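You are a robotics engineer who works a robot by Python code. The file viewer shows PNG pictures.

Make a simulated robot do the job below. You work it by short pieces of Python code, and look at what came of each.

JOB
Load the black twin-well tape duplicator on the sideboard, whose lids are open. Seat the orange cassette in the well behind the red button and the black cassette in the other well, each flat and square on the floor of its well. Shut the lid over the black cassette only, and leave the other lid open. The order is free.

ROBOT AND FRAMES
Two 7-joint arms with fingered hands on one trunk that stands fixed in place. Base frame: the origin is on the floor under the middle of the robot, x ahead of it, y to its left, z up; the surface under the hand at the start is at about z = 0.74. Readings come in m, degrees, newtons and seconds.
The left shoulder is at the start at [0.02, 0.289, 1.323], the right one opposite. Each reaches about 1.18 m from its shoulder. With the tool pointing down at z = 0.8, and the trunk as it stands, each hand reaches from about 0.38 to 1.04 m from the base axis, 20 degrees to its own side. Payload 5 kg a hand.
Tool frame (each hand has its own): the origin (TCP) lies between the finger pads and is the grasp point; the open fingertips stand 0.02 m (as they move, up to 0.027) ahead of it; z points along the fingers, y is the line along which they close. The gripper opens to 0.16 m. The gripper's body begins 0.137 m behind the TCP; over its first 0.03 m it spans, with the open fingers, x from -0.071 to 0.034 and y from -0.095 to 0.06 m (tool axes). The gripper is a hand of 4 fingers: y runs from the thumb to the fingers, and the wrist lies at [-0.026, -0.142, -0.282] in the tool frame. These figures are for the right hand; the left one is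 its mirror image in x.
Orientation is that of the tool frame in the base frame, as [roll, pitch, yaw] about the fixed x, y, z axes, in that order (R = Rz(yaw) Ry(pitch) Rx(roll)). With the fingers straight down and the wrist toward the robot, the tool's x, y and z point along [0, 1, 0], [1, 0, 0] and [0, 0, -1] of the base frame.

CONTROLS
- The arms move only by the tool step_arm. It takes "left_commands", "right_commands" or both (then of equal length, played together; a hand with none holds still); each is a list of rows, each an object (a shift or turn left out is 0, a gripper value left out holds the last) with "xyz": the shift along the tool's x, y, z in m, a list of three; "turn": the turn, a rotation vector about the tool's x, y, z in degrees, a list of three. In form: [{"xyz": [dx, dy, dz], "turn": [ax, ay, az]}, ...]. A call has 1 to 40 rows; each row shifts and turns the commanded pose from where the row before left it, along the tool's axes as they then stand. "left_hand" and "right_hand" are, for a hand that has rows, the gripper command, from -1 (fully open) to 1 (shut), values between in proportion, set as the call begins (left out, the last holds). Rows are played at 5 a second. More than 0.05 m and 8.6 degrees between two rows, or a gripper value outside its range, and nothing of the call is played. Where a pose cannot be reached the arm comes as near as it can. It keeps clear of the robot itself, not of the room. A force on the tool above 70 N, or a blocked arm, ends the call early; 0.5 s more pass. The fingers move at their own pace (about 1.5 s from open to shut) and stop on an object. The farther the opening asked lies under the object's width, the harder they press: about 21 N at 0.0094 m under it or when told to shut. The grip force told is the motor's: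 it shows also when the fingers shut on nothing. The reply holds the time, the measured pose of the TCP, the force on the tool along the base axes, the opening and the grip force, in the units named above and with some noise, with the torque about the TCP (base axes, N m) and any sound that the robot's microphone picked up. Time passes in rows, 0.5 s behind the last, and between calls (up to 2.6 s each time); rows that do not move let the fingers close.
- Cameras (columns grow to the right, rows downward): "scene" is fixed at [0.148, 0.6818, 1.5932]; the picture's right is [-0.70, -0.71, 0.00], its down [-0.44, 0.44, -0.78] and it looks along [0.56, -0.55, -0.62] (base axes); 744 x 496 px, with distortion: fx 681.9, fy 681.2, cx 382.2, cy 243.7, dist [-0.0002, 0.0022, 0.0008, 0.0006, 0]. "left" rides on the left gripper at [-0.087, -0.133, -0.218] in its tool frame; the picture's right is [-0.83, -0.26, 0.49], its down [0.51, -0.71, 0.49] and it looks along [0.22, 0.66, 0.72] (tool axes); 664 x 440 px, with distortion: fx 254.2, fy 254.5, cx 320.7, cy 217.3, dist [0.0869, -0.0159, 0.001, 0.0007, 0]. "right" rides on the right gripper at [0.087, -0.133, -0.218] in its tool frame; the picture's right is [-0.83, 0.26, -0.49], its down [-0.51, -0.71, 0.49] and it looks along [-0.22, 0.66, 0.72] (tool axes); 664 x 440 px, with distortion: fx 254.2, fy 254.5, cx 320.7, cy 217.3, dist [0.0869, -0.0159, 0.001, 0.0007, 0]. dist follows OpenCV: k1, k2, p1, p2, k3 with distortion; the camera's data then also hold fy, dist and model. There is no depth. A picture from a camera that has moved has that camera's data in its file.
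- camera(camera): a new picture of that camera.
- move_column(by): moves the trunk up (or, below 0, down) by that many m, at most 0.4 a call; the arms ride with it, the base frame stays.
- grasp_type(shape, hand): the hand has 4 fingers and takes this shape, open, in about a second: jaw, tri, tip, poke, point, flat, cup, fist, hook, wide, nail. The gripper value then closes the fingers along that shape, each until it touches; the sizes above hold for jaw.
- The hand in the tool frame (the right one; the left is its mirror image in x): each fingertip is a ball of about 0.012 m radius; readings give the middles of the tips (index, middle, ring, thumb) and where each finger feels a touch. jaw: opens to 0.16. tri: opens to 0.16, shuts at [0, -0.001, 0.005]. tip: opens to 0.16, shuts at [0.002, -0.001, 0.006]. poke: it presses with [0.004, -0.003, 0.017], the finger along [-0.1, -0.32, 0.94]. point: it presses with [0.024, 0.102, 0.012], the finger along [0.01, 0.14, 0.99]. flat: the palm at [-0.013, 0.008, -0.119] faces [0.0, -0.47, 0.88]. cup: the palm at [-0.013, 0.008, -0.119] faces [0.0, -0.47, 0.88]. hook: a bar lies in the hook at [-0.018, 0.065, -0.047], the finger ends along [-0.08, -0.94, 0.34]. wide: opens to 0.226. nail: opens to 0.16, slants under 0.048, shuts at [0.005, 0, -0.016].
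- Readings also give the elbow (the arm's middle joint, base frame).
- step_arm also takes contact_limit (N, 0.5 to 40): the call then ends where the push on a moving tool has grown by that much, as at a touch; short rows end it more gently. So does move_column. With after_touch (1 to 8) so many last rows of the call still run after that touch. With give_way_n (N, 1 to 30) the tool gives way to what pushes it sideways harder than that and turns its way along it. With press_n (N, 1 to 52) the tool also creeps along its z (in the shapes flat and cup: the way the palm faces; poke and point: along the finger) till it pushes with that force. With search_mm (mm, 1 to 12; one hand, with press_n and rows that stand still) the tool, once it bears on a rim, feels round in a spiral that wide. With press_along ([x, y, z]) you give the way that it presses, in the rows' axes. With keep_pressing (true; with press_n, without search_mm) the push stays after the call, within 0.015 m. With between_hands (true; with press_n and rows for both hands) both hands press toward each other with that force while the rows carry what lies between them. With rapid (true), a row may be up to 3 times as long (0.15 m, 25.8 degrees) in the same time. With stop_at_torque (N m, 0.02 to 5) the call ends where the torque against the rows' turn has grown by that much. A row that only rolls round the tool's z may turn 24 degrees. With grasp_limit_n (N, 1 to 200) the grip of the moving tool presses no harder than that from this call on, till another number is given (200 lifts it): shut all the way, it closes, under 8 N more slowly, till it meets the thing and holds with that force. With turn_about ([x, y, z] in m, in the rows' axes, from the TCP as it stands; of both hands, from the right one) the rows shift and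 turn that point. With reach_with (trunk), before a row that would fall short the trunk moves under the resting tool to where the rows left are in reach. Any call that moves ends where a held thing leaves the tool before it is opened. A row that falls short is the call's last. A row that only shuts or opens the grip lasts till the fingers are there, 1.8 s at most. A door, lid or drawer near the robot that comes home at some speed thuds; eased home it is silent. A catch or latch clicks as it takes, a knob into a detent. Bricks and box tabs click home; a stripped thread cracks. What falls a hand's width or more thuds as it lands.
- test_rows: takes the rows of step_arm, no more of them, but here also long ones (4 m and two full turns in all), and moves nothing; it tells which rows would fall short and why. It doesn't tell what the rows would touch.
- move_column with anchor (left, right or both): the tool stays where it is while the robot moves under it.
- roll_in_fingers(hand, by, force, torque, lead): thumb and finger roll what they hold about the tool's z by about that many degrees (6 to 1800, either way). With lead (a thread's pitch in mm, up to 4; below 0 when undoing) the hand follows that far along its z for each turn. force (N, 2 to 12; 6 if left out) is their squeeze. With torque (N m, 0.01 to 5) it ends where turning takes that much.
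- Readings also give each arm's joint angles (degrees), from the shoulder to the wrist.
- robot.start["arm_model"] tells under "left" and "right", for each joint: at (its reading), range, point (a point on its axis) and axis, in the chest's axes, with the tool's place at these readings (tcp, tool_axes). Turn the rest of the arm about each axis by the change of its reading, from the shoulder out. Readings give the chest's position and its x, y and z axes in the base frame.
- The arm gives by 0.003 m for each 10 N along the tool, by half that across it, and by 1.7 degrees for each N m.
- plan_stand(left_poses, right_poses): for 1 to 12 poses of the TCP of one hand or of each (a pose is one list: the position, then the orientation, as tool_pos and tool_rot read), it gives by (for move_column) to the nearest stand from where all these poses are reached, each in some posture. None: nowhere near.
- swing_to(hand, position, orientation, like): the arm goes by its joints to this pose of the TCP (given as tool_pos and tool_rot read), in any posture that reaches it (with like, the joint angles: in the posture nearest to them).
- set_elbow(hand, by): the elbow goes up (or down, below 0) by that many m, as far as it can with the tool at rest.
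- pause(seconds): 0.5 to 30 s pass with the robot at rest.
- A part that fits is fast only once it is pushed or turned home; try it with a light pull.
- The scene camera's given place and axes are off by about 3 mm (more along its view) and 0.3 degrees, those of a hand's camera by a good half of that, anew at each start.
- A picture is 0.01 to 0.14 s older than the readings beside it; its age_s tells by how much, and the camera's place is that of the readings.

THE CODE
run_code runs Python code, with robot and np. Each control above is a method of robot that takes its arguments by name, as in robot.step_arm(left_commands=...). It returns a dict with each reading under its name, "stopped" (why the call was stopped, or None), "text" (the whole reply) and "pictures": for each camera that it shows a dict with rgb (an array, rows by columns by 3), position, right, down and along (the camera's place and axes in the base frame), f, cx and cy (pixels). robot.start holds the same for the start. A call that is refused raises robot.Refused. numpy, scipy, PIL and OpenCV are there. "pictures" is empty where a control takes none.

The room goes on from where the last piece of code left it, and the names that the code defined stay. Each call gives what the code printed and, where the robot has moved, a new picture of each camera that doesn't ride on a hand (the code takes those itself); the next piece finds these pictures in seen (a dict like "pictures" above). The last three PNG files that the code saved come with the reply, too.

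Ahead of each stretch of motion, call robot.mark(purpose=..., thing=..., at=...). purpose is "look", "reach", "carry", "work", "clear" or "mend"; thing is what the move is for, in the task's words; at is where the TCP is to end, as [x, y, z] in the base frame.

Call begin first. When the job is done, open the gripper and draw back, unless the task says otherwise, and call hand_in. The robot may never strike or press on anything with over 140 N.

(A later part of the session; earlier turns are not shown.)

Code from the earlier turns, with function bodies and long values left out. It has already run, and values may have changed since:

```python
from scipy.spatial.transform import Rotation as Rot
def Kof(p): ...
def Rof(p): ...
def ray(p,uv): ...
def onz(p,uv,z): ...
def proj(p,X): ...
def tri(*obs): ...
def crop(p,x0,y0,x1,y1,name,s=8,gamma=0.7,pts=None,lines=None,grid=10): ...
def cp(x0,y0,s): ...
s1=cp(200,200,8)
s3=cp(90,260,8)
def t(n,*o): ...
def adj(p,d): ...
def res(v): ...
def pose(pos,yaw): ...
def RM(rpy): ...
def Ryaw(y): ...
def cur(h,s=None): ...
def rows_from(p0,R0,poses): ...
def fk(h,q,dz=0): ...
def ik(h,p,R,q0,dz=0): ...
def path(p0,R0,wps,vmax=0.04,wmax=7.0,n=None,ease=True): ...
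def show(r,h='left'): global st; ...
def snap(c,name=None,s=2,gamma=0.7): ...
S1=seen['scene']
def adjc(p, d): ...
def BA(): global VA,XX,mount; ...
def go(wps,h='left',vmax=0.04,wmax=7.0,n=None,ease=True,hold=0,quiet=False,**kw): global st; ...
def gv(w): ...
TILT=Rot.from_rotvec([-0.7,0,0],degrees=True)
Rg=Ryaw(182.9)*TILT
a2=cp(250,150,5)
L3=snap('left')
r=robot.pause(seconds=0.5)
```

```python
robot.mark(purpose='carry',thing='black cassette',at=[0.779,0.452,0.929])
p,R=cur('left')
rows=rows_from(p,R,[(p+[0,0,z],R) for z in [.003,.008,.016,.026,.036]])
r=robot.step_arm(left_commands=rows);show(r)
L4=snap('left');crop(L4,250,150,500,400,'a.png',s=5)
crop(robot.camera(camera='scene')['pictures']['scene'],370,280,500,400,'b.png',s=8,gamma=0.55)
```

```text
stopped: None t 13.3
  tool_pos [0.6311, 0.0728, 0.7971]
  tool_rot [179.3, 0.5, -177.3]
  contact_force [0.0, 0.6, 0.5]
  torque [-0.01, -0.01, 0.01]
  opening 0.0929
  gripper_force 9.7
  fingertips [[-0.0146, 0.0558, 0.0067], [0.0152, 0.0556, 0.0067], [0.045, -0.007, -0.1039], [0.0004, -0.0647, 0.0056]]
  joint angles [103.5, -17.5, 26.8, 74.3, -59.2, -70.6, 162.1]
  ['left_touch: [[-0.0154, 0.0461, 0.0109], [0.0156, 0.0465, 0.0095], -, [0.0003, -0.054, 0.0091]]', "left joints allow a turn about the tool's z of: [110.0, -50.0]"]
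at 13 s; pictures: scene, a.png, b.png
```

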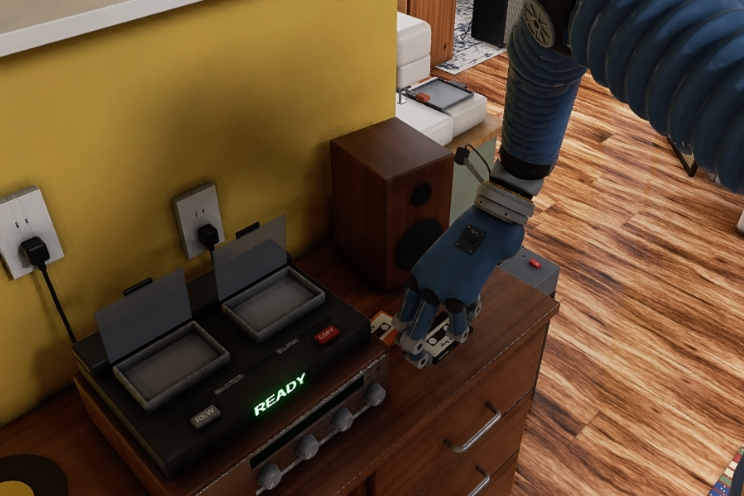

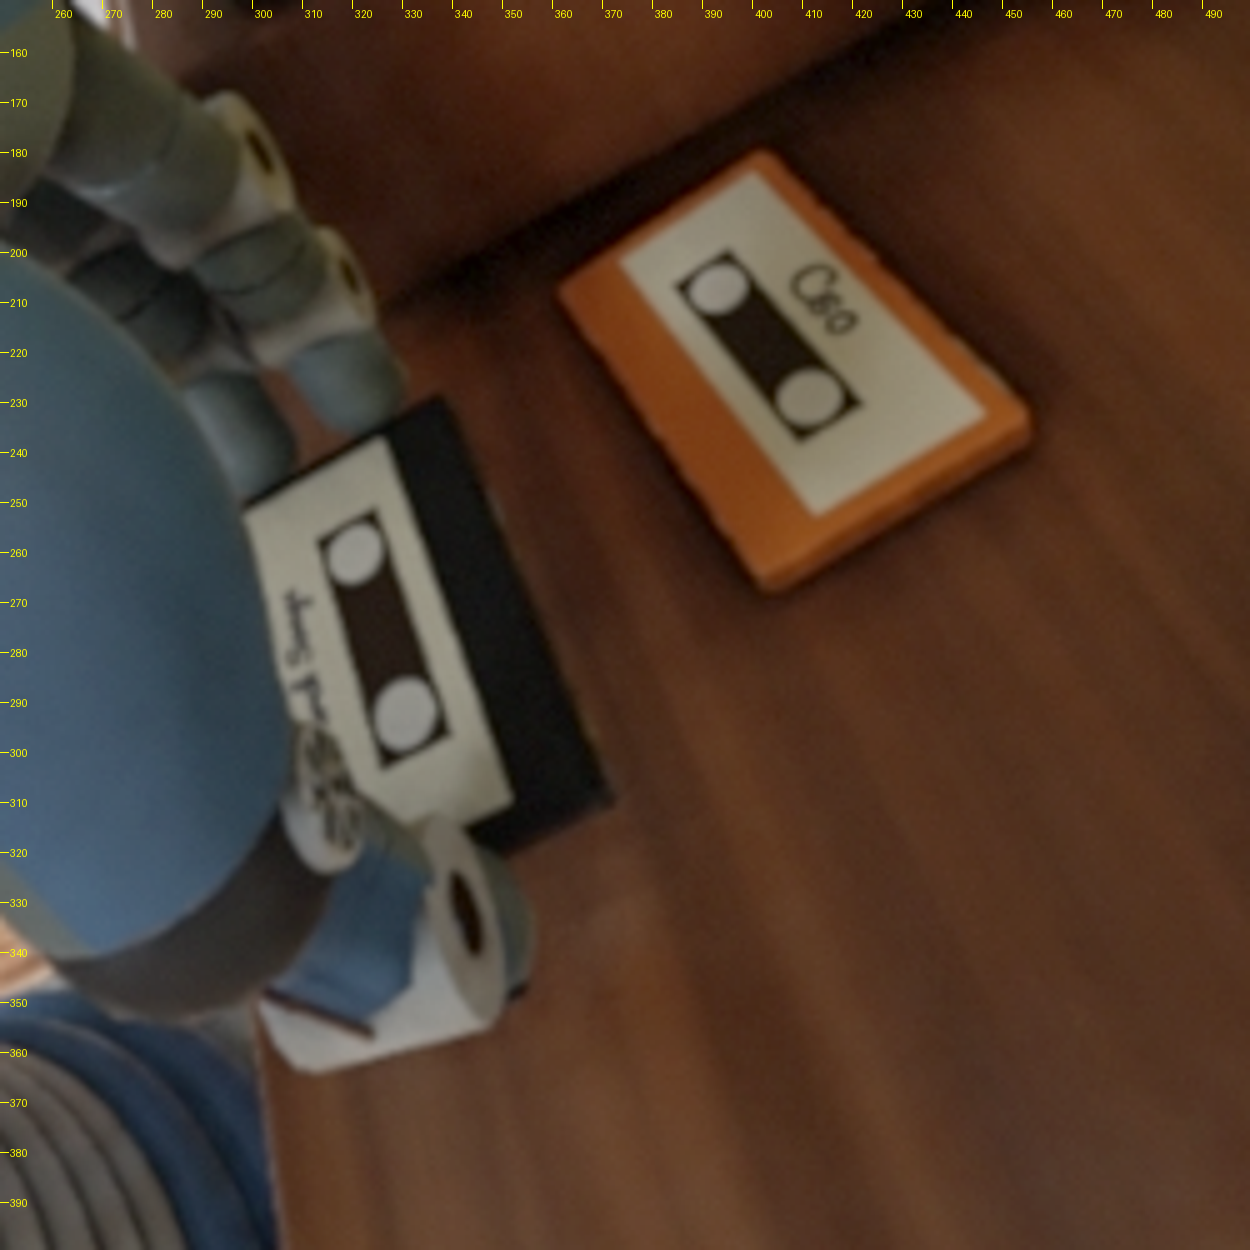

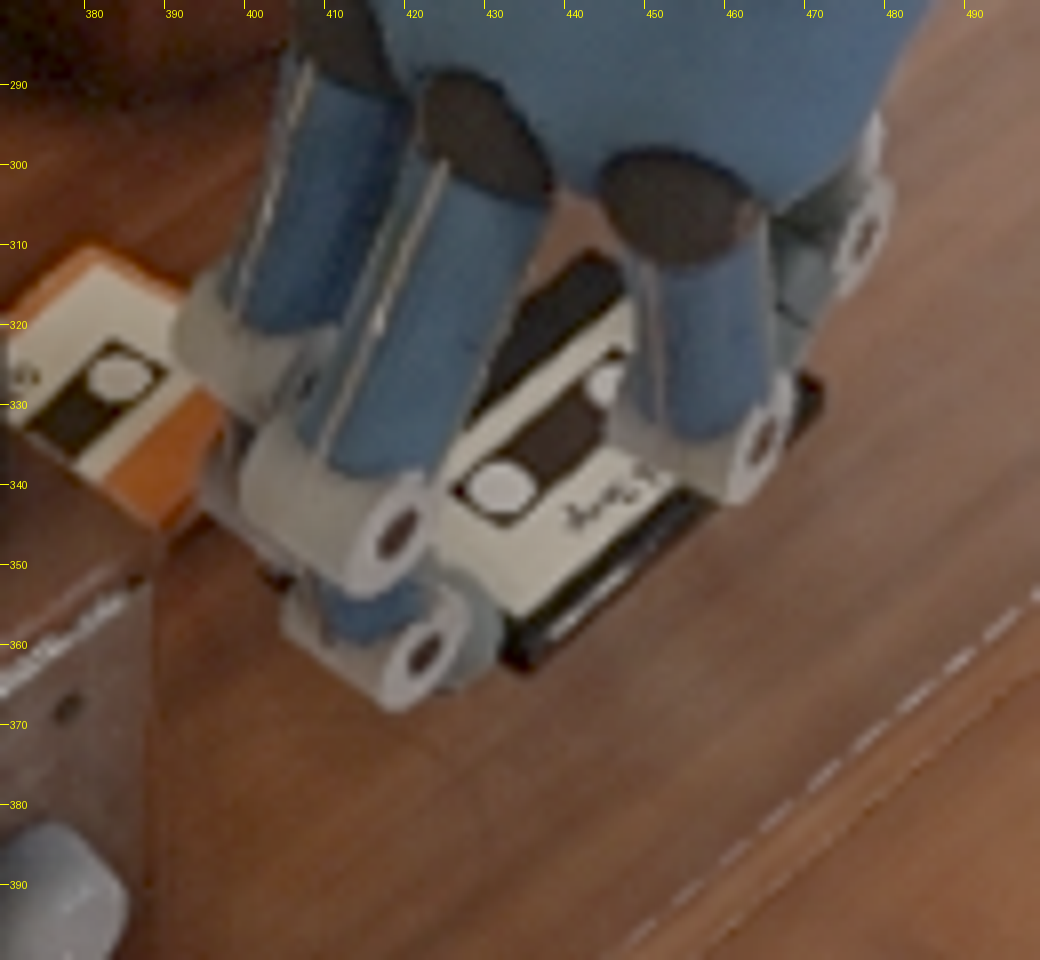

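```python
S4=robot.camera(camera='scene')['pictures']['scene']
def cal(p,c): return adjc(p,mount[c])
b2=cp(370,280,8)
p,R=cur('left')
L4c,S4c=cal(L4,'l'),cal(S4,'s')
tt=lambda X:R.inv().apply(X-p)
for n,a,b in [('hubL',(355,553),(501,487)),('nl',(243,513),(524,616))]:
    X,e=tri((L4c,a2(*a)),(S4c,b2(*b)));print(n,X,tt(X),e)
# PnP with label model
mod={'fl':(0.0118,0.0445),'fr':(0.0118,-0.0445),'nl':(-0.0288,0.0445),'hubL':(-0.0005,0.0195),'hubR':(-0.0005,-0.0195)}
for n,k in [('fl','bl_fl'),('fr','bl_fr'),('nl','bl_nl'),('hubL','b_hubL'),('hubR','b_hubR')]:
    print(n,Rot.from_euler('z',-2.9,degrees=True).apply(XX[k]-[0.633,0.0724,0.755]))
for n,a in [('fl',(383,435)),('fr',(516,802)),('nl',(243,513)),('hubL',(355,553)),('hubR',(405,716)),('cFL',(441,396)),('cFR',(612,792))]:
    print(n,tt(onz(L4c,a2(*a),p[2]-0.0072)))
for q in [(408,275),(404,300),(392,319),(394,337)]:
    o,d=ray(S4c,q);print(q,[tt(o+d*(z-o[2])/d[2]).round(3) for z in p[2]+np.array([0.02,.05,.08,.11,.14])])
```

```text
hubL [0.6325 0.0886 0.79  ] [-0.0021  0.0156  0.0073] [0.0003, 0.0003]
nl [0.6069 0.1118 0.7903] [0.0224 0.04   0.0071] [0.0013, 0.0013]
fl [ 0.0141  0.0451 -0.0002]
fr [ 0.0146 -0.0441 -0.0001]
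nl [-0.0263  0.0443  0.0003]
hubL [-0.0009  0.0195 -0.0004]
hubR [-0.0006 -0.0193  0.0001]
fl [-0.0175  0.0404  0.0078]
fr [-0.0179 -0.0479  0.0068]
nl [0.0215 0.0411 0.0075]
hubL [-0.0024  0.0159  0.0074]
hubR [-0.0023 -0.0233  0.0069]
cFL [-0.0336  0.0418  0.008 ]
cFR [-0.0351 -0.0537  0.0069]
(408, 275) [array([-0.115, -0.055, -0.02 ]), array([-0.093, -0.028, -0.05 ]), array([-0.072, -0.001, -0.079]), array([-0.05 ,  0.026, -0.109]), array([-0.028,  0.053, -0.139])]
(404, 300) [array([-0.079, -0.003, -0.019]), array([-0.058,  0.022, -0.049]), array([-0.038,  0.047, -0.079]), array([-0.018,  0.072, -0.109]), array([ 0.003,  0.097, -0.139])]
(392, 319) [array([-0.064,  0.044, -0.019]), array([-0.044,  0.067, -0.049]), array([-0.024,  0.09 , -0.079]), array([-0.004,  0.113, -0.109]), array([ 0.015,  0.136, -0.138])]
(394, 337) [array([-0.035,  0.071, -0.019]), array([-0.016,  0.093, -0.049]), array([ 0.002,  0.115, -0.079]), array([ 0.021,  0.137, -0.109]), array([ 0.04 ,  0.159, -0.138])]
at 13 s; pictures: none, as the robot has not moved
```

```python
crop(S4,0,0,300,90,'a.png',s=4,grid=20)
o,d=ray(S4c,(0,56));k=d[2]/d[0]
x=(1.3854+0.112*0.4187-o[2]+k*o[0])/(k+0.112);print('shelf lower front edge x,z',x,o[2]+k*(x-o[0]))
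o,d=ray(S4c,(0,36));print('upper edge z at that x',o[2]+d[2]/d[0]*(x-o[0]))
Rw=Rot.from_euler('y',-2.2,degrees=True)*Ryaw(180)*TILT
print(Rw.apply([0,0,-0.1]),Rw.as_euler('xyz',degrees=True))
wps=[([.631,.075,.90],R),([.645,.115,.972],Ryaw(182)*TILT),([.705,.32,.98],Ryaw(180.5)*TILT),([.758,.44,.972],Rw),([.7745,.4518,.950],Rw)]
ps=path(p,R,wps,vmax=0.033)
print(len(ps));print(robot.test_rows(left_commands=rows_from(p,R,ps))['text'])
print(np.array([q[0] for q in ps]))
```

```text
shelf lower front edge x,z 0.8120660002896142 1.3413430079675632
upper edge z at that x 1.3584137373092946
[-0.0038 -0.0012  0.0999] [179.3   2.2 180. ]
20
every row is in reach
left fingertips at the last pose, as now bent (base frame): [[0.792, 0.507, 0.943], [0.762, 0.507, 0.943], [0.728, 0.444, 1.051], [0.776, 0.387, 0.943]]
[[0.6311 0.0728 0.808 ]
 [0.631  0.073  0.8314]
 [0.631  0.0736 0.8625]
 [0.631  0.0747 0.8936]
 [0.6327 0.0801 0.9241]
 [0.6374 0.0932 0.9519]
 [0.6449 0.1148 0.972 ]
 [0.6539 0.1444 0.9749]
 [0.6621 0.1744 0.9768]
 [0.6703 0.2045 0.9781]
 [0.6785 0.2345 0.979 ]
 [0.6871 0.2644 0.9796]
 [0.6963 0.2942 0.9799]
 [0.7063 0.3237 0.98  ]
 [0.7166 0.3531 0.9796]
 [0.7273 0.3823 0.9785]
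 [0.7395 0.4109 0.9765]
 [0.7555 0.4372 0.9727]
 [0.7689 0.4487 0.9588]
 [0.7745 0.4518 0.95  ]]
at 13 s; pictures: scene, a.png
```

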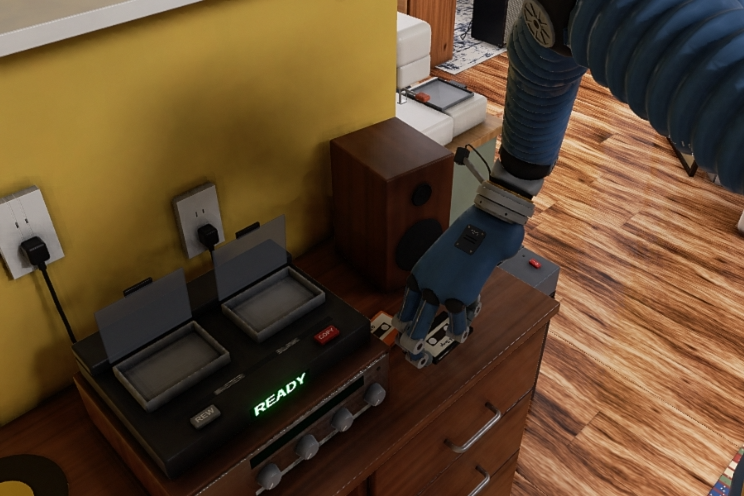

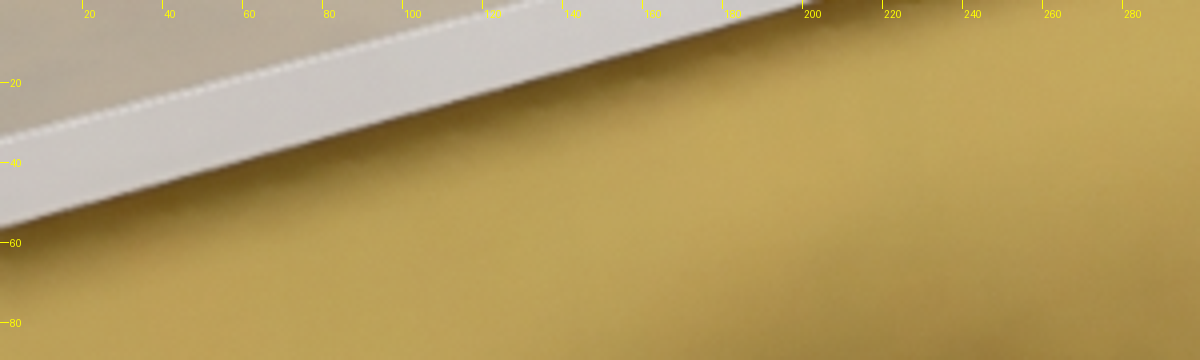

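```python
r=robot.step_arm(left_commands=rows_from(p,R,ps)+[{}]);show(r)
L5=snap('left');S5=snap('scene')
crop(L5,230,130,480,400,'a.png',s=5)
crop(S5,60,200,300,430,'b.png',s=5,gamma=0.55)
```

```text
stopped: None t 18.0
  tool_pos [0.7755, 0.4537, 0.9487]
  tool_rot [179.2, 1.8, 179.9]
  contact_force [0.1, -0.5, -0.5]
  torque [-0.01, -0.01, 0.01]
  opening 0.0923
  gripper_force 9.9
  fingertips [[-0.0151, 0.0554, 0.0061], [0.0152, 0.0556, 0.0067], [0.045, -0.007, -0.1039], [0.0004, -0.0647, 0.0056]]
  joint angles [116.9, 14.2, 17.0, 76.6, -72.0, -64.1, 133.2]
  ['left_touch: [[-0.0151, 0.046, 0.0099], [0.0147, 0.0445, 0.0108], -, [0.0004, -0.0547, 0.0092]]', "left joints allow a turn about the tool's z of: [190.0, -60.0]"]
at 18 s; pictures: scene, a.png, b.png
```

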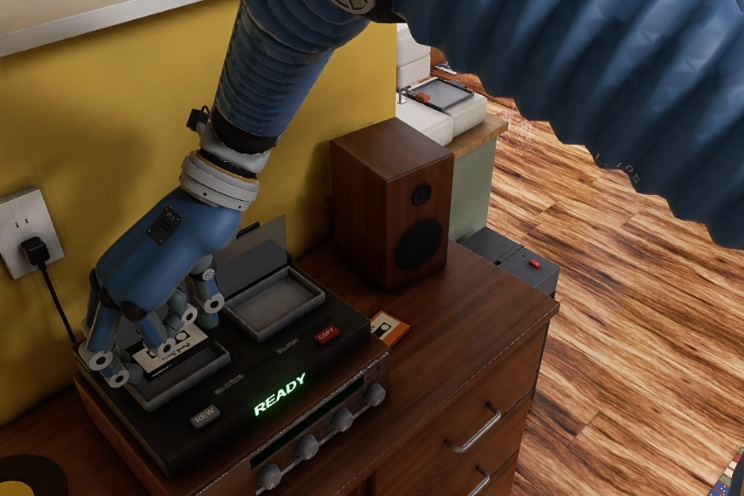

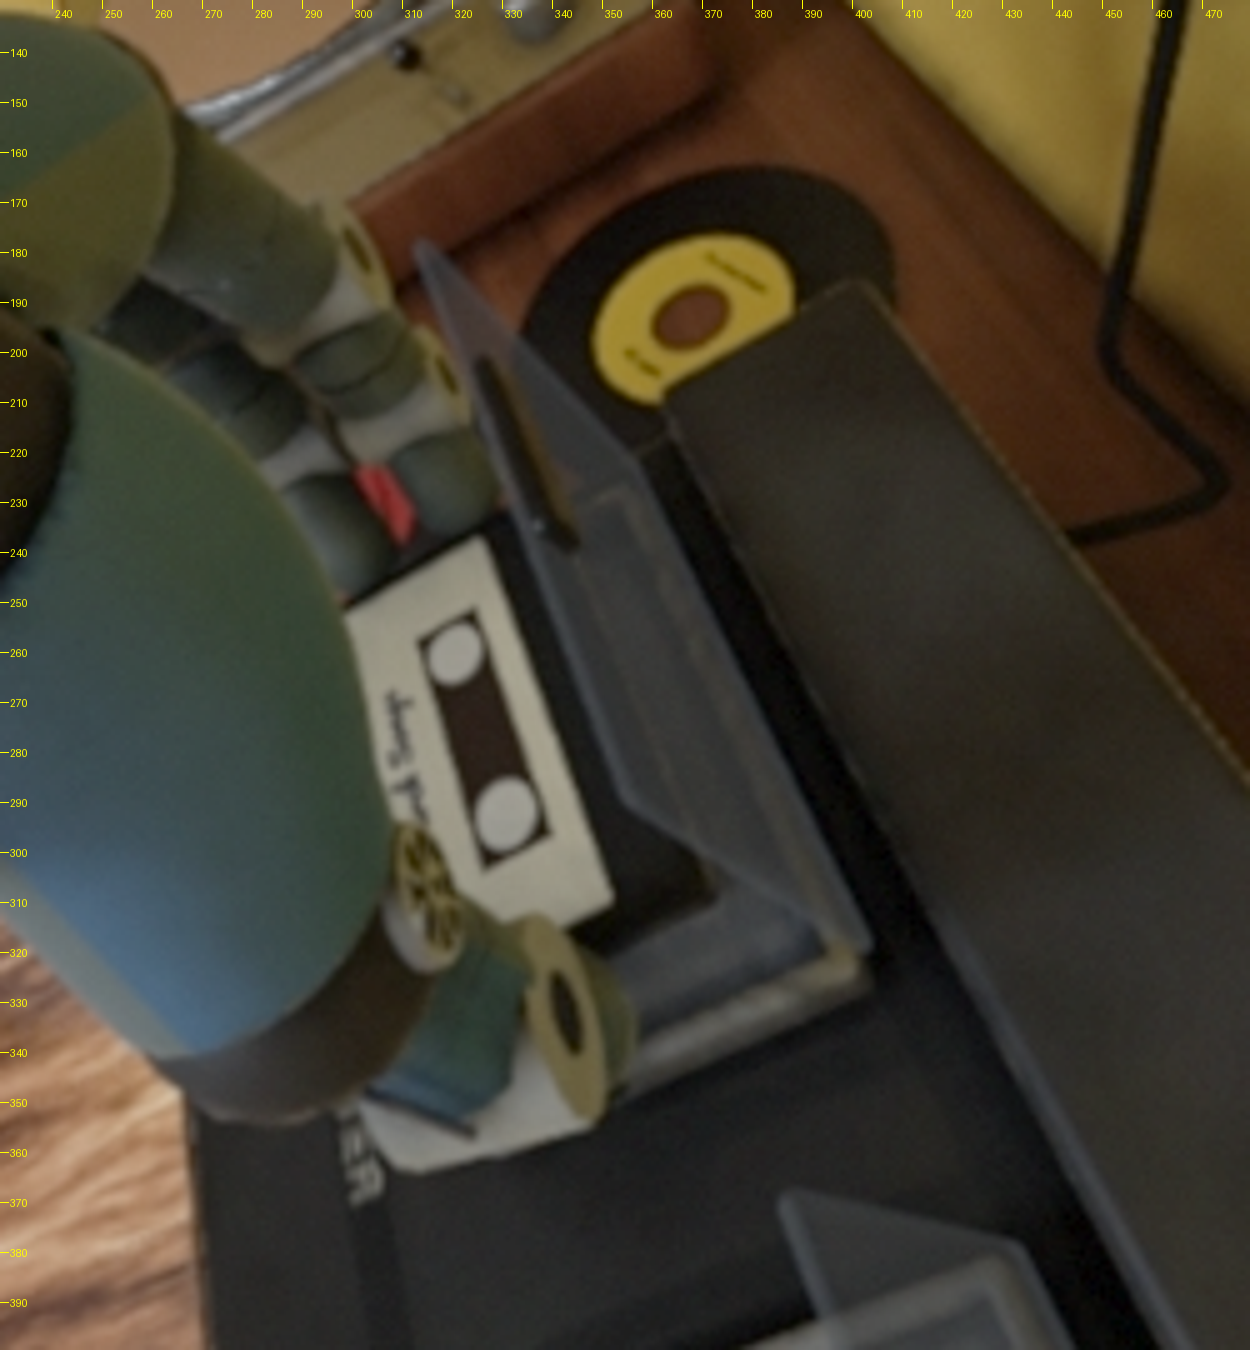

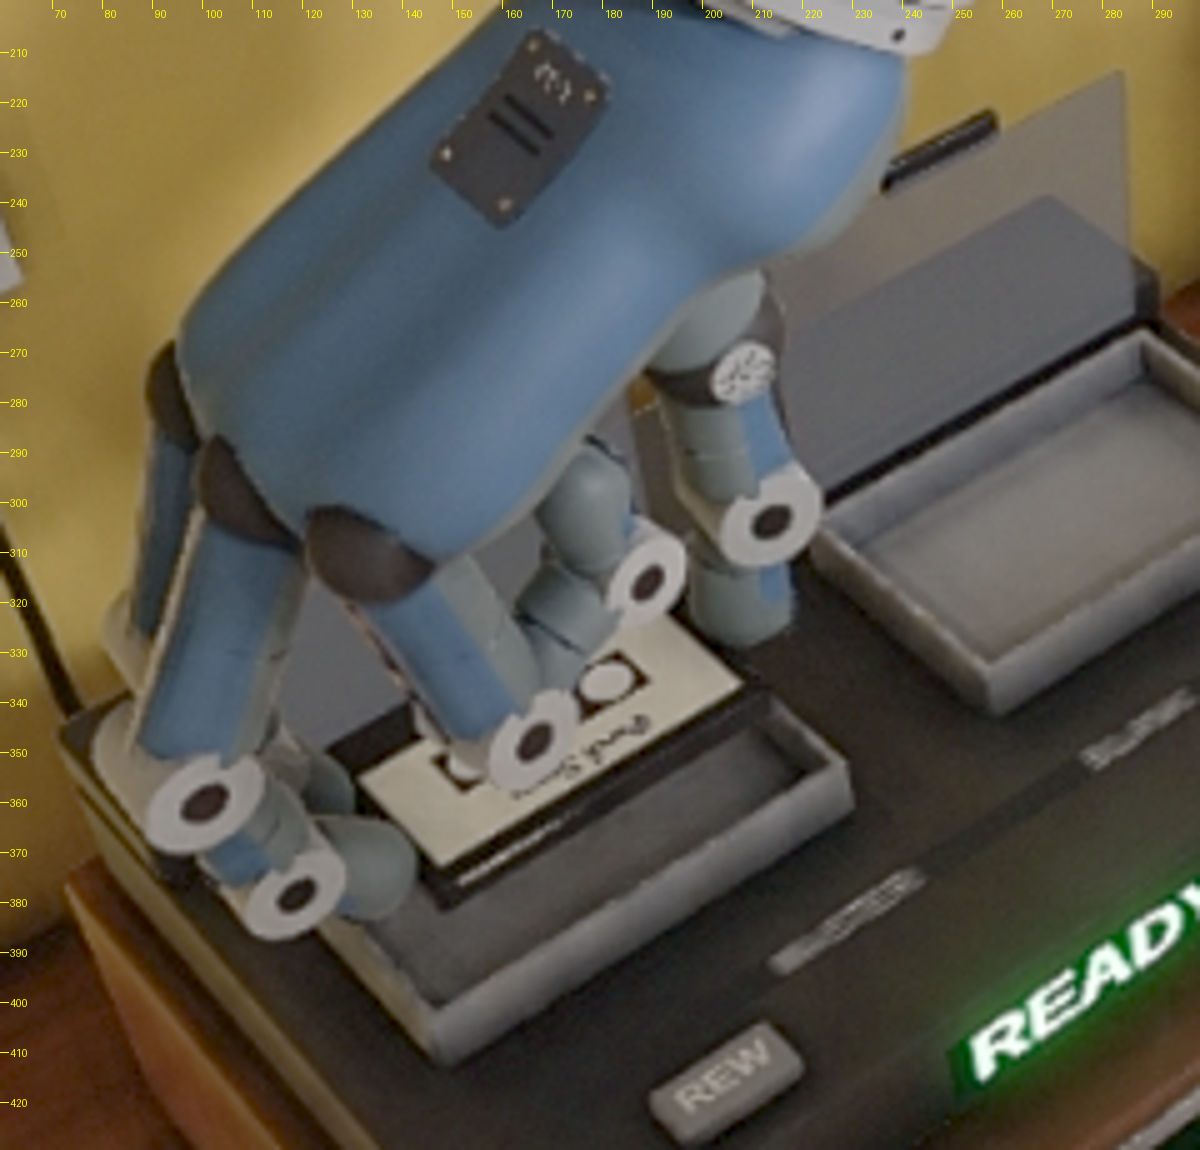

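```python
a5=cp(230,130,5);b5=cp(60,200,5)
L5c,S5c=cal(L5,'l'),cal(S5,'s')
p,R=cur('left')
def tq(n,*o):
    X,e=tri(*o);print(n,X,e);return X
tq('hubR',(L5c,a5(506,815)),(S5c,b5(607,683)))
tq('fl',(L5c,a5(481,535)),(S5c,b5(357,779)))
for n,q in [('nl',(444,866)),('nr',(744,683))]: print(n,onz(S5c,b5(*q),p[2]-0.008))
print('exp hubR',p+R.apply([-0.0023,-0.0233,0.0069]),'centre',p+R.apply([-0.0022,-0.0038,0.0073]))
tq('Lw_BR',(L5c,a5(848,960)),(S5c,s3(830,490)))
tq('Llid_TR',(L5c,a5(625,802)),(S5c,s3(742,56)))
tq('Llid_BR',(L5c,a5(870,948)),(S5c,s3(817,463)))
tq('Rlid_TL',(L5c,a5(783,1195)),(S5c,s1(95,400)))
tq('Rlid_BL',(L5c,a5(1022,1243)),(S5c,s1(152,808)))
tq('tabR',(L5c,a5(565,540)),(S5c,s3(487,140)))
tq('tabL',(L5c,a5(485,362)),(S5c,s3(268,250)))
tq('Llid_TL',(L5c,a5(420,240)),(S1,(95,312)))
print('Lw_BL',onz(L5c,a5(625,487),0.9095))
```

```text
hubR [0.7776 0.4299 0.9428] [0.0013, 0.0013]
fl [0.7922 0.4932 0.9439] [0.0012, 0.0012]
nl [0.7526 0.4905 0.9407]
nr [0.7533 0.4026 0.9407]
exp hubR [0.778  0.4305 0.9416] centre [0.7779 0.45   0.9414]
Lw_BR [0.8221 0.3897 0.9112] [0.0018, 0.0018]
Llid_TR [0.8177 0.3883 1.0134] [0.0013, 0.0013]
Llid_BR [0.8269 0.3891 0.914 ] [0.0021, 0.0021]
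Rlid_TL [0.8186 0.3426 1.015 ] [0.0016, 0.0016]
Rlid_BL [0.828  0.343  0.9149] [0.0019, 0.0019]
tabR [0.8246 0.4289 1.0157] [0.0001, 0.0001]
tabL [0.8237 0.4676 1.0176] [0.0006, 0.0006]
Llid_TL [0.8196 0.511  1.0121] [0.0007, 0.0007]
Lw_BL [0.8232 0.5126 0.9095]
at 18 s; pictures: none, as the robot has not moved
```

```python
p,R=cur('left')
r=go([(p+[0.0012,-0.0005,-0.012],R),(p+[0.0012,-0.0005,-0.026],R)],vmax=0.003,ease=False,contact_limit=2.0)
L6=snap('left');S6=snap('scene')
crop(L6,230,130,480,400,'a.png',s=5)
crop(S6,80,280,250,430,'b.png',s=7,gamma=0.55)
```

```text
stopped: stopped in row 9 (left hand): the force on the tool changed by as much as was asked; the commanded pose now lies on the row's line, as far along as the tool got t 20.4
  tool_pos [0.7774, 0.453, 0.9259]
  tool_rot [178.9, 1.7, 179.9]
  contact_force [0.0, -0.9, 0.7]
  torque [0.08, 0.03, 0.0]
  opening 0.0927
  gripper_force 4.9
  fingertips [[-0.0151, 0.0554, 0.0061], [0.0149, 0.055, 0.006], [0.0452, -0.0082, -0.0993], [-0.0008, -0.0664, 0.0051]]
  joint angles [114.7, 13.4, 16.4, 75.2, -71.9, -62.8, 133.8]
  ['left_touch: [[-0.0148, 0.0452, 0.0097], [0.0183, 0.049, 0.0139], -, [-0.0011, -0.0547, 0.0102]]', "left joints allow a turn about the tool's z of: [190.0, -50.0]", "stopped in row 9 (left hand): the force on the tool changed by as much as was asked; the commanded pose now lies on the row's line, as far along as the tool got"]
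at 20 s; pictures: scene, a.png, b.png
```

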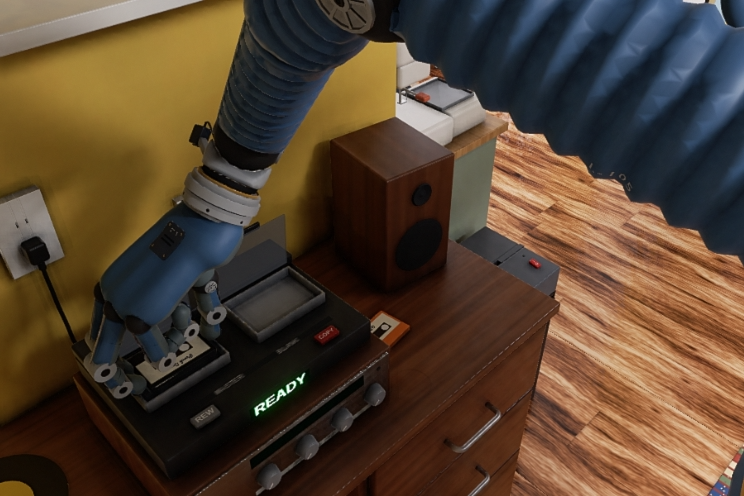

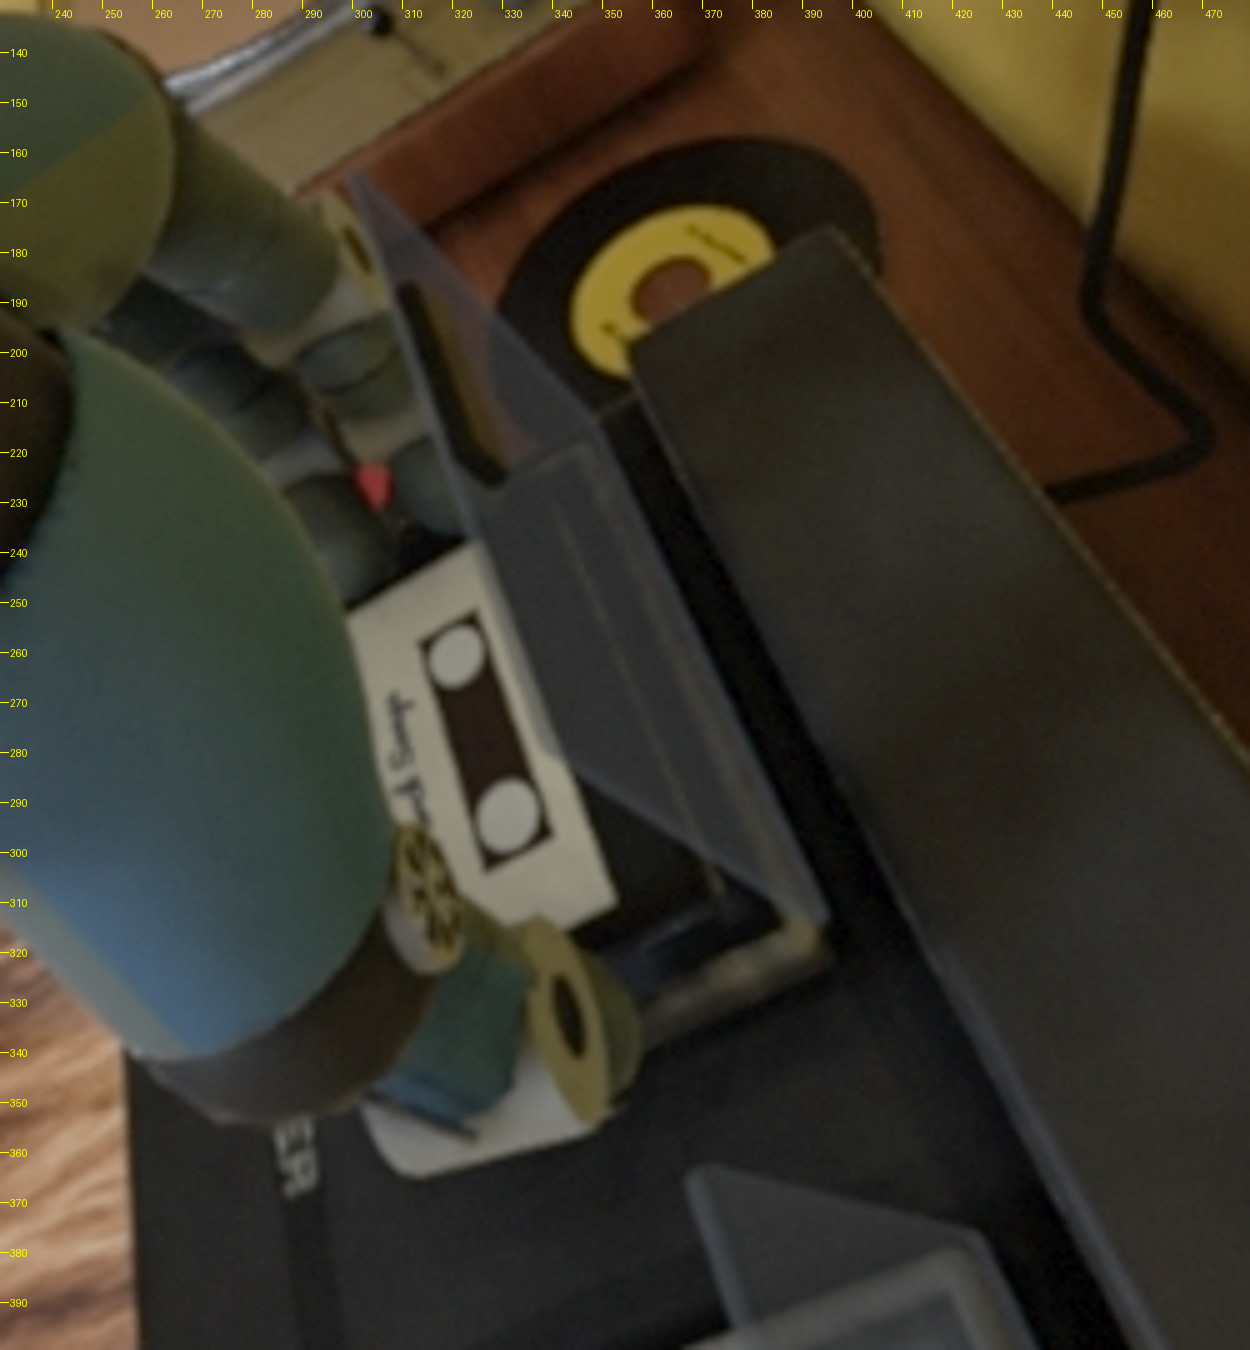

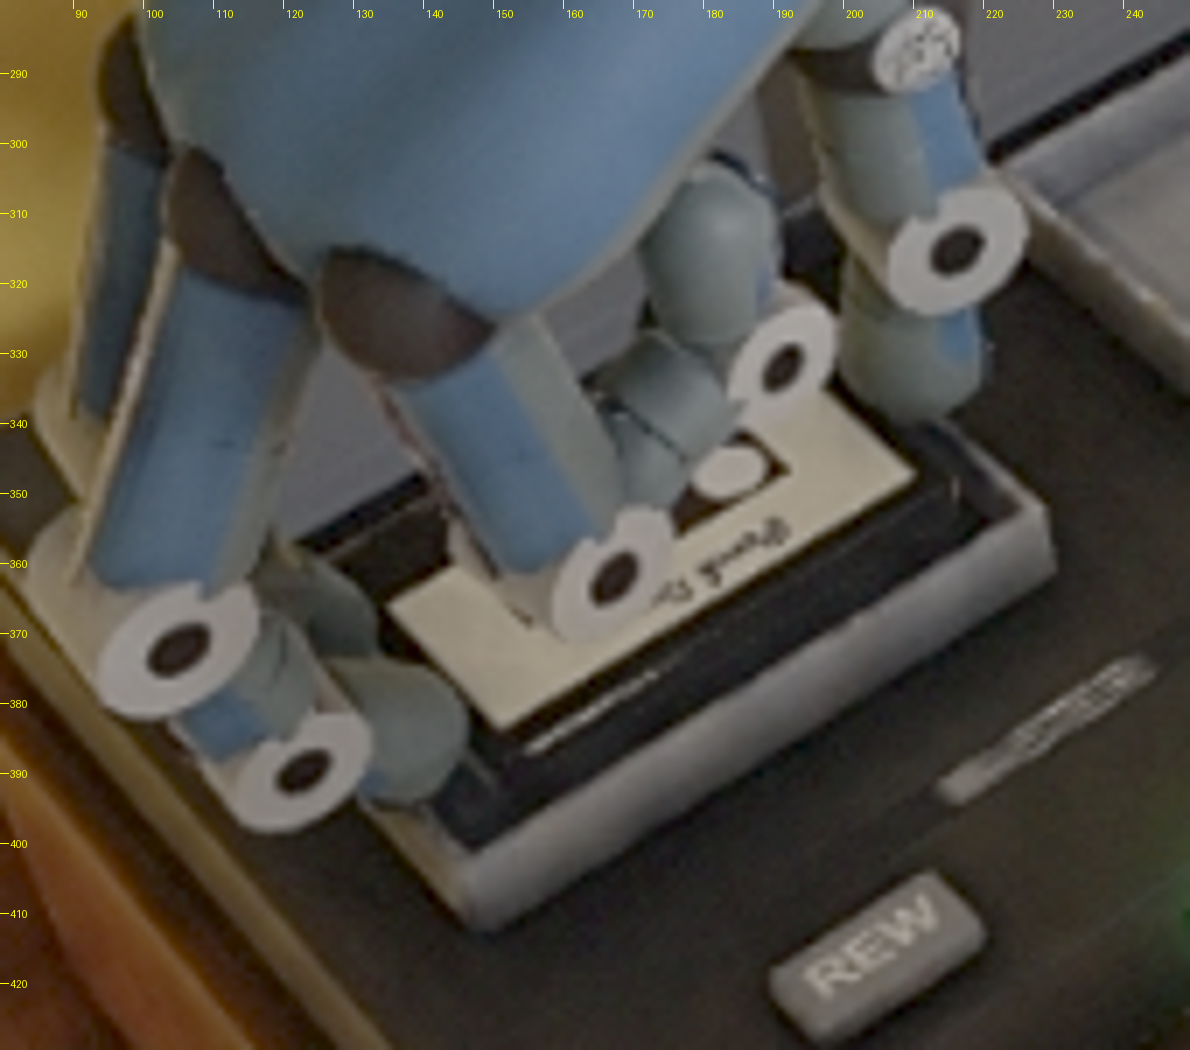

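```python
robot.mark(purpose='clear',thing='black cassette',at=[0.777,0.453,0.927])
r=robot.step_arm(left_commands=[{'xyz':[0,0,-0.0008]},{},{}],left_hand=gv(0.114));show(r)
L7=snap('left');S7=snap('scene')
crop(L7,230,130,480,400,'a.png',s=5)
crop(S7,80,280,250,430,'b.png',s=7,gamma=0.55)
```

```text
stopped: None t 21.9
  tool_pos [0.7763, 0.452, 0.9276]
  tool_rot [179.0, 1.8, 179.9]
  contact_force [-0.2, 0.2, -0.1]
  torque [0.01, 0.02, 0.02]
  opening 0.1139
  gripper_force 0.0
  fingertips [[-0.0157, 0.0691, 0.0058], [0.015, 0.0698, 0.0064], [0.0452, -0.0111, -0.0873], [-0.0006, -0.0707, 0.0044]]
  joint angles [114.9, 13.3, 16.4, 75.4, -71.8, -62.8, 133.9]
  ["left joints allow a turn about the tool's z of: [190.0, -50.0]"]
at 22 s; pictures: scene, a.png, b.png
```

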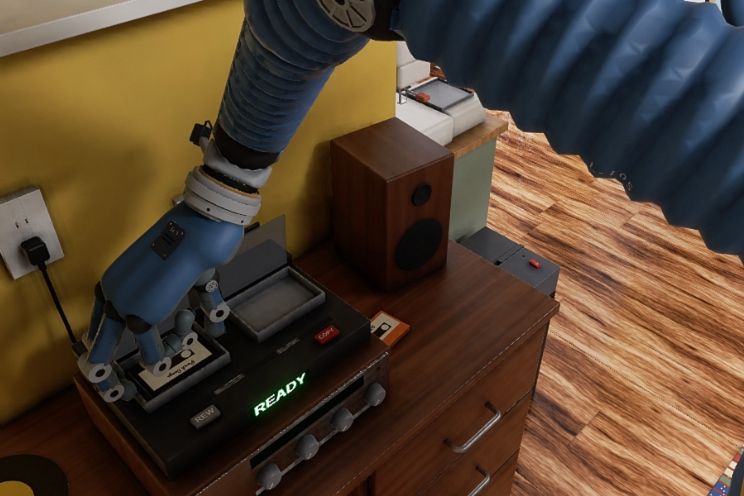

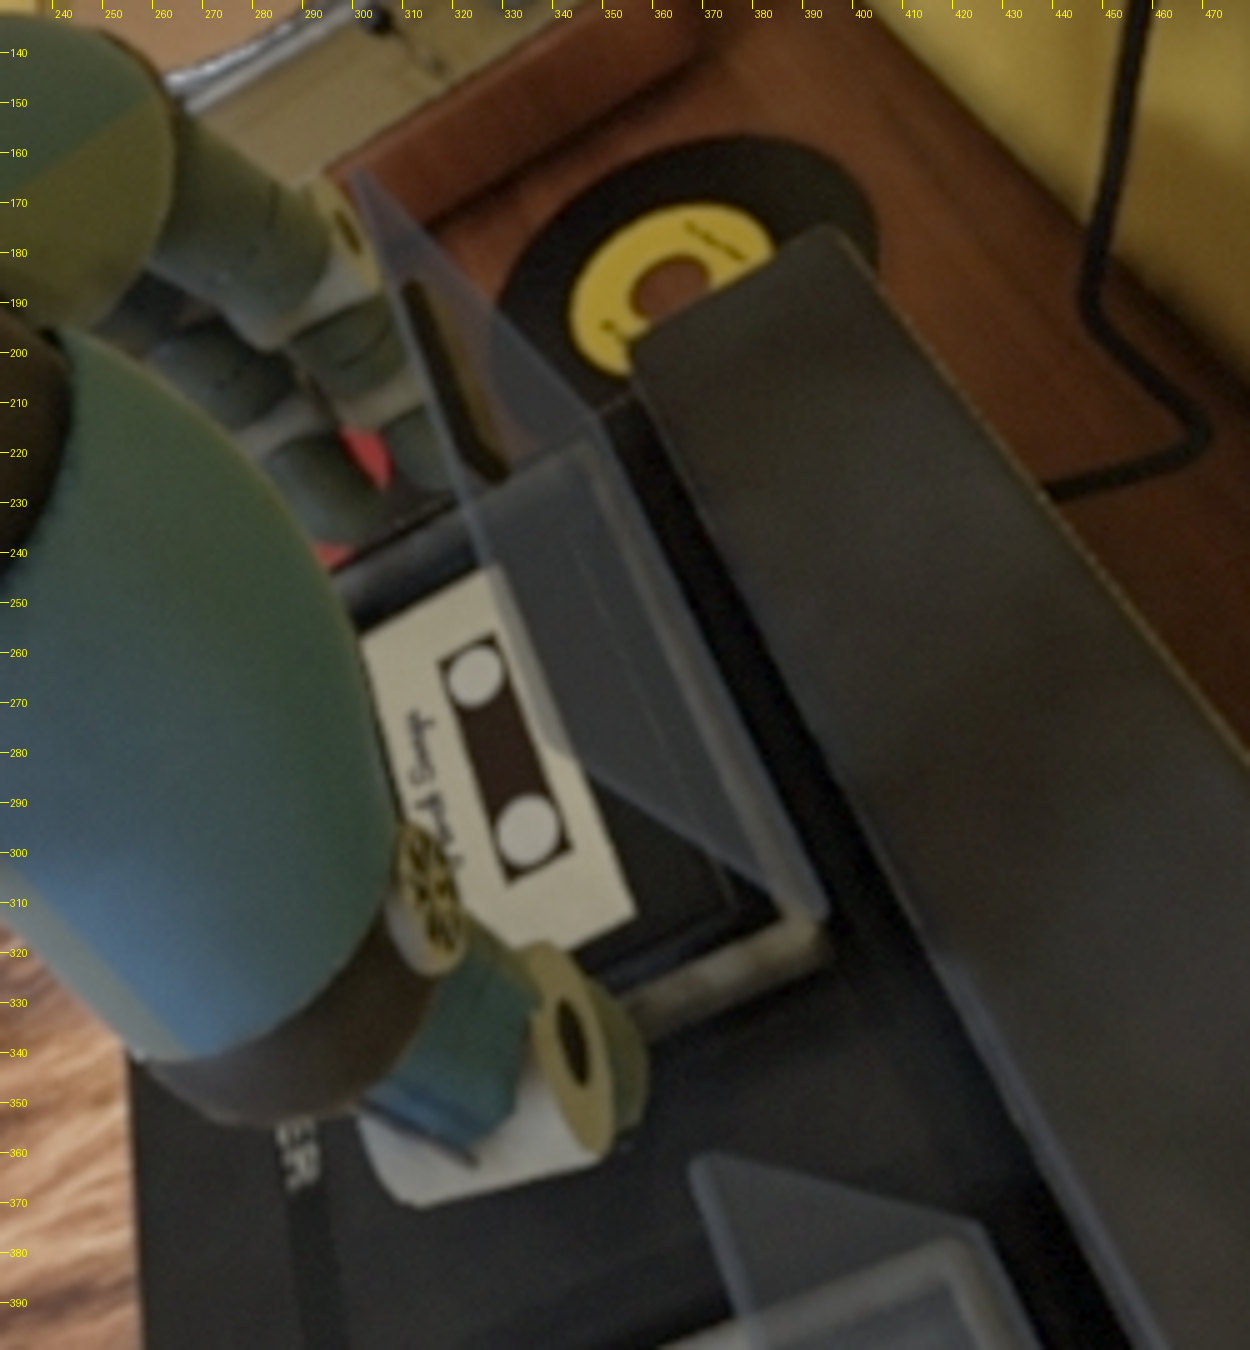

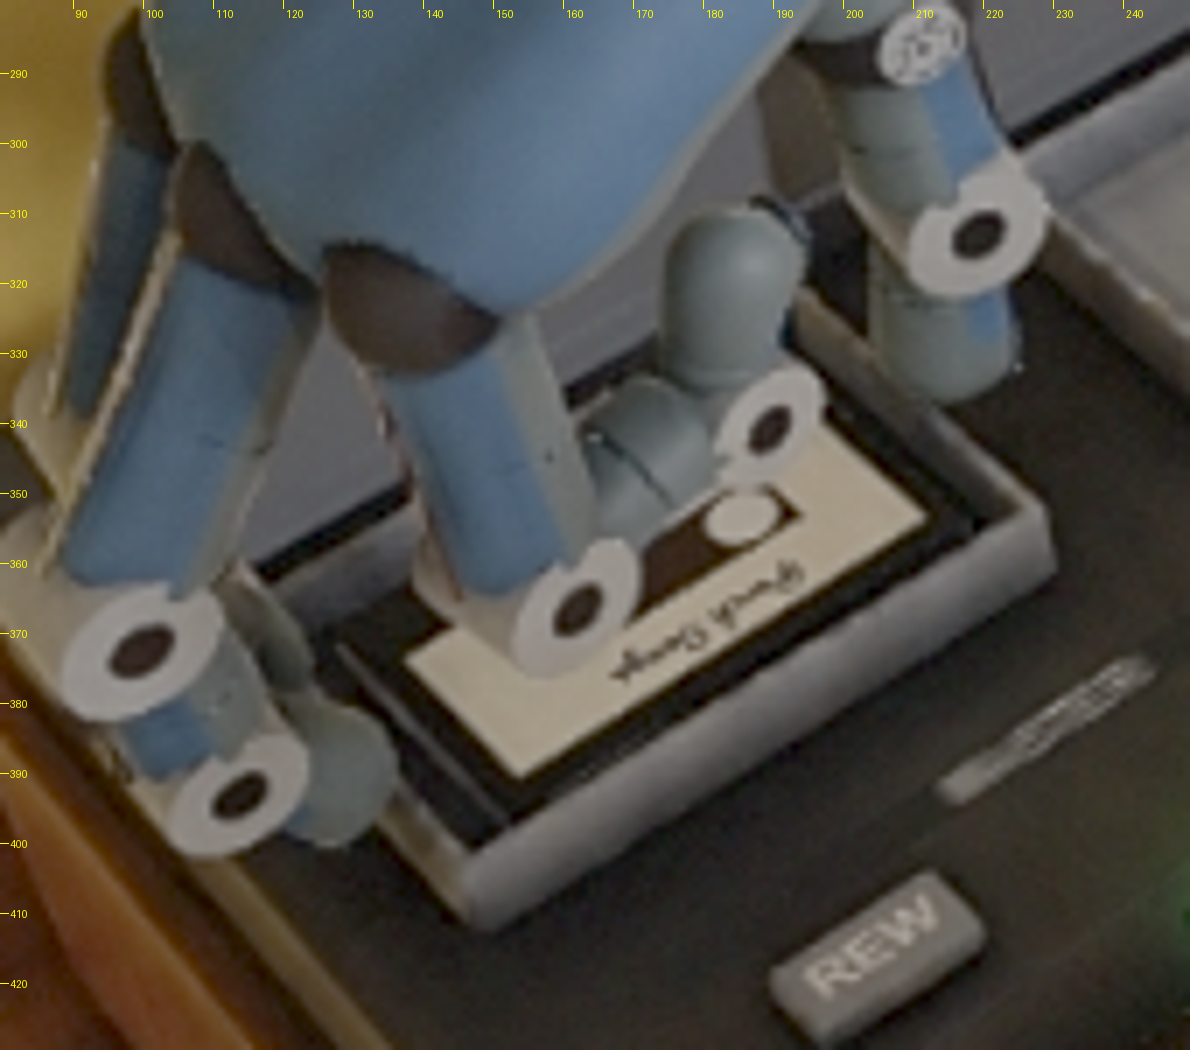

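```python
b7=cp(80,280,7)
L7c,S7c=cal(L7,'l'),cal(S7,'s')
tq('hubR',(L7c,a5(527,831)),(S7c,b7(742,519)))
tq('fl',(L7c,a5(497,565)),(S7c,b7(404,660)))
for n,q in [('fl',(404,660)),('nl',(520,780)),('nr',(928,517))]: print(n,onz(S7c,b7(*q),0.9055))
for n,q in [('fl',(497,565)),('fr',(637,913)),('hubL',(476,675)),('hubR',(527,831))]: print(n,onz(L7c,a5(*q),0.9055))
p,R=cur('left')
Rlid=Ryaw(125); tipM=np.array([0.015,0.0698,0.0064])
def tcp_for(ball,Rx=Rlid,tip=tipM): return np.array(ball)-Rx.apply(tip)
pre=tcp_for([0.849,0.478,0.992]);print(pre)
wps=[([.768,.451,.975],Rw),([.755,.445,1.025],Ryaw(165)),([.772,.433,1.056],Ryaw(138)),([pre[0]-.001,pre[1],1.045],Ryaw(126)),(pre,Rlid)]
ps=path(p,R,wps,vmax=0.03,wmax=6.5)
for q,Rq in ps: print(q,round(Rq.as_euler('xyz',degrees=True)[2]),'idx',q+Rq.apply([-0.0157,0.0691,0.0058]),'mid',q+Rq.apply(tipM),'pip',q+Rq.apply([-0.02,0.095,-0.05]),'wr',q+Rq.apply([0.026,-0.142,-0.282]))
print(robot.test_rows(left_commands=rows_from(p,R,ps))['text'])
```

```text
hubR [0.7781 0.4294 0.9083] [0.001, 0.001]
fl [0.7914 0.4926 0.9085] [0.0005, 0.0005]
fl [0.7938 0.4915 0.9055]
nl [0.7532 0.4908 0.9055]
nr [0.7552 0.4019 0.9055]
fl [0.7909 0.4953 0.9055]
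fr [0.7938 0.407  0.9055]
hubL [0.7774 0.4708 0.9055]
hubR [0.7777 0.4316 0.9055]
[0.8004 0.4257 0.9984]
[0.7747 0.4519 0.9376] 180 idx [0.7907 0.5211 0.9335] mid [0.76   0.5219 0.9318] pip [0.793  0.5461 0.9898] wr [0.7389 0.3054 1.2162]
[0.7711 0.4515 0.959 ] 180 idx [0.787  0.5207 0.9548] mid [0.7564 0.5214 0.953 ] pip [0.7892 0.5458 1.0111] wr [0.7345 0.3056 1.2378]
[0.7649 0.4503 0.9872] 179 idx [0.7822 0.5191 0.9826] mid [0.7515 0.5204 0.981 ] pip [0.7851 0.5444 1.0388] wr [0.7265 0.3061 1.2667]
[0.7586 0.4479 1.0082] 173 idx [0.783  0.5145 1.003 ] mid [0.7526 0.5191 1.002 ] pip [0.7896 0.5395 1.059 ] wr [0.7108 0.3093 1.2891]
[0.7552 0.4456 1.022 ] 167 idx [0.7865 0.5092 1.0163] mid [0.7568 0.517  1.0157] pip [0.7967 0.5334 1.0721] wr [0.6967 0.3134 1.3039]
[0.7556 0.4431 1.0332] 160 idx [0.7937 0.5028 1.0273] mid [0.765  0.5138 1.0267] pip [0.8065 0.5258 1.0831] wr [0.6835 0.3183 1.3153]
[0.7583 0.4404 1.0431] 154 idx [0.8027 0.4957 1.0372] mid [0.7754 0.5098 1.0366] pip [0.8179 0.5172 1.093 ] wr [0.673  0.3244 1.3252]
[0.7627 0.4377 1.0508] 148 idx [0.8128 0.4878 1.0449] mid [0.7872 0.5048 1.0443] pip [0.8303 0.5075 1.1007] wr [0.6651 0.3316 1.3329]
[0.7684 0.4348 1.0553] 142 idx [0.8236 0.4791 1.0495] mid [0.8    0.4988 1.0489] pip [0.8431 0.4967 1.1053] wr [0.6597 0.3398 1.3373]
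[0.7765 0.4314 1.0554] 135 idx [0.8362 0.4695 1.0496] mid [0.8149 0.4916 1.049 ] pip [0.8575 0.4848 1.1054] wr [0.658  0.3488 1.3374]
[0.7917 0.4274 1.0512] 129 idx [0.8553 0.4587 1.0454] mid [0.8365 0.483  1.0448] pip [0.8781 0.4716 1.1012] wr [0.665  0.3583 1.3332]
[0.8001 0.4257 1.0302] 125 idx [0.8656 0.4528 1.0244] mid [0.8484 0.4783 1.0238] pip [0.8892 0.4643 1.0802] wr [0.6692 0.3648 1.3122]
[0.8004 0.4257 1.0085] 125 idx [0.866  0.4525 1.0027] mid [0.8489 0.478  1.0021] pip [0.8897 0.4638 1.0585] wr [0.6692 0.3655 1.2905]
[0.8004 0.4257 0.9984] 125 idx [0.866  0.4525 0.9926] mid [0.849 0.478 0.992] pip [0.8897 0.4638 1.0484] wr [0.6692 0.3655 1.2804]
every row is in reach
left fingertips at the last pose, as now bent (base frame): [[0.867, 0.453, 0.993], [0.85, 0.478, 0.993], [0.766, 0.457, 1.086], [0.743, 0.385, 0.994]]
at 22 s; pictures: scene
```

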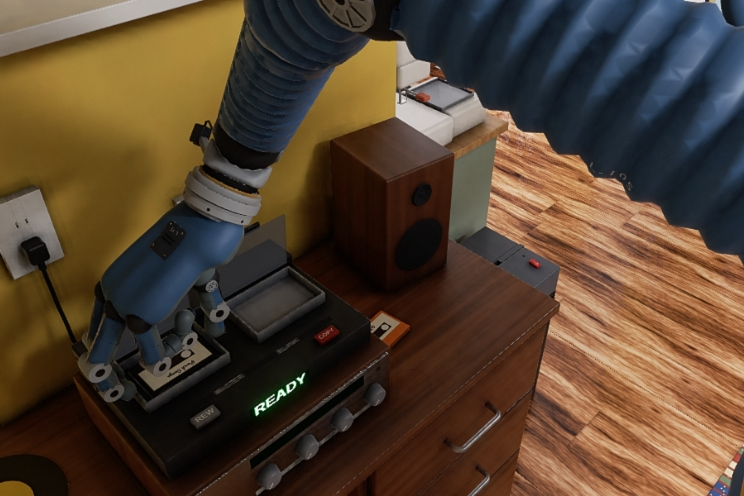

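```python
robot.mark(purpose='reach',thing='lid over the black cassette',at=[float(a) for a in pre])
wps=[([.768,.451,.975],Rw),([.755,.445,1.027],Ryaw(165)),([.773,.433,1.058],Ryaw(138)),([pre[0],pre[1],1.048],Ryaw(126)),(pre,Rlid)]
r=go(wps,vmax=0.03,wmax=6.5)
L8=snap('left');S8=snap('scene')
crop(L8,200,100,500,400,'a.png',s=4)
crop(S8,40,180,300,430,'b.png',s=5,gamma=0.55)
```

```text
stopped: None t 25.4
  tool_pos [0.8032, 0.4259, 1.0001]
  tool_rot [-180.0, 0.5, 124.8]
  contact_force [0.7, -1.0, -0.2]
  torque [0.0, -0.02, -0.01]
  opening 0.1139
  gripper_force 0.0
  fingertips [[-0.0157, 0.0691, 0.0058], [0.015, 0.0698, 0.0064], [0.0452, -0.0111, -0.0873], [-0.0006, -0.0707, 0.0044]]
  joint angles [128.2, 24.4, 16.1, 92.1, -97.9, -36.9, 101.8]
  ["left joints allow a turn about the tool's z of: [30.0, -90.0]"]
at 25 s; pictures: scene, a.png, b.png
```

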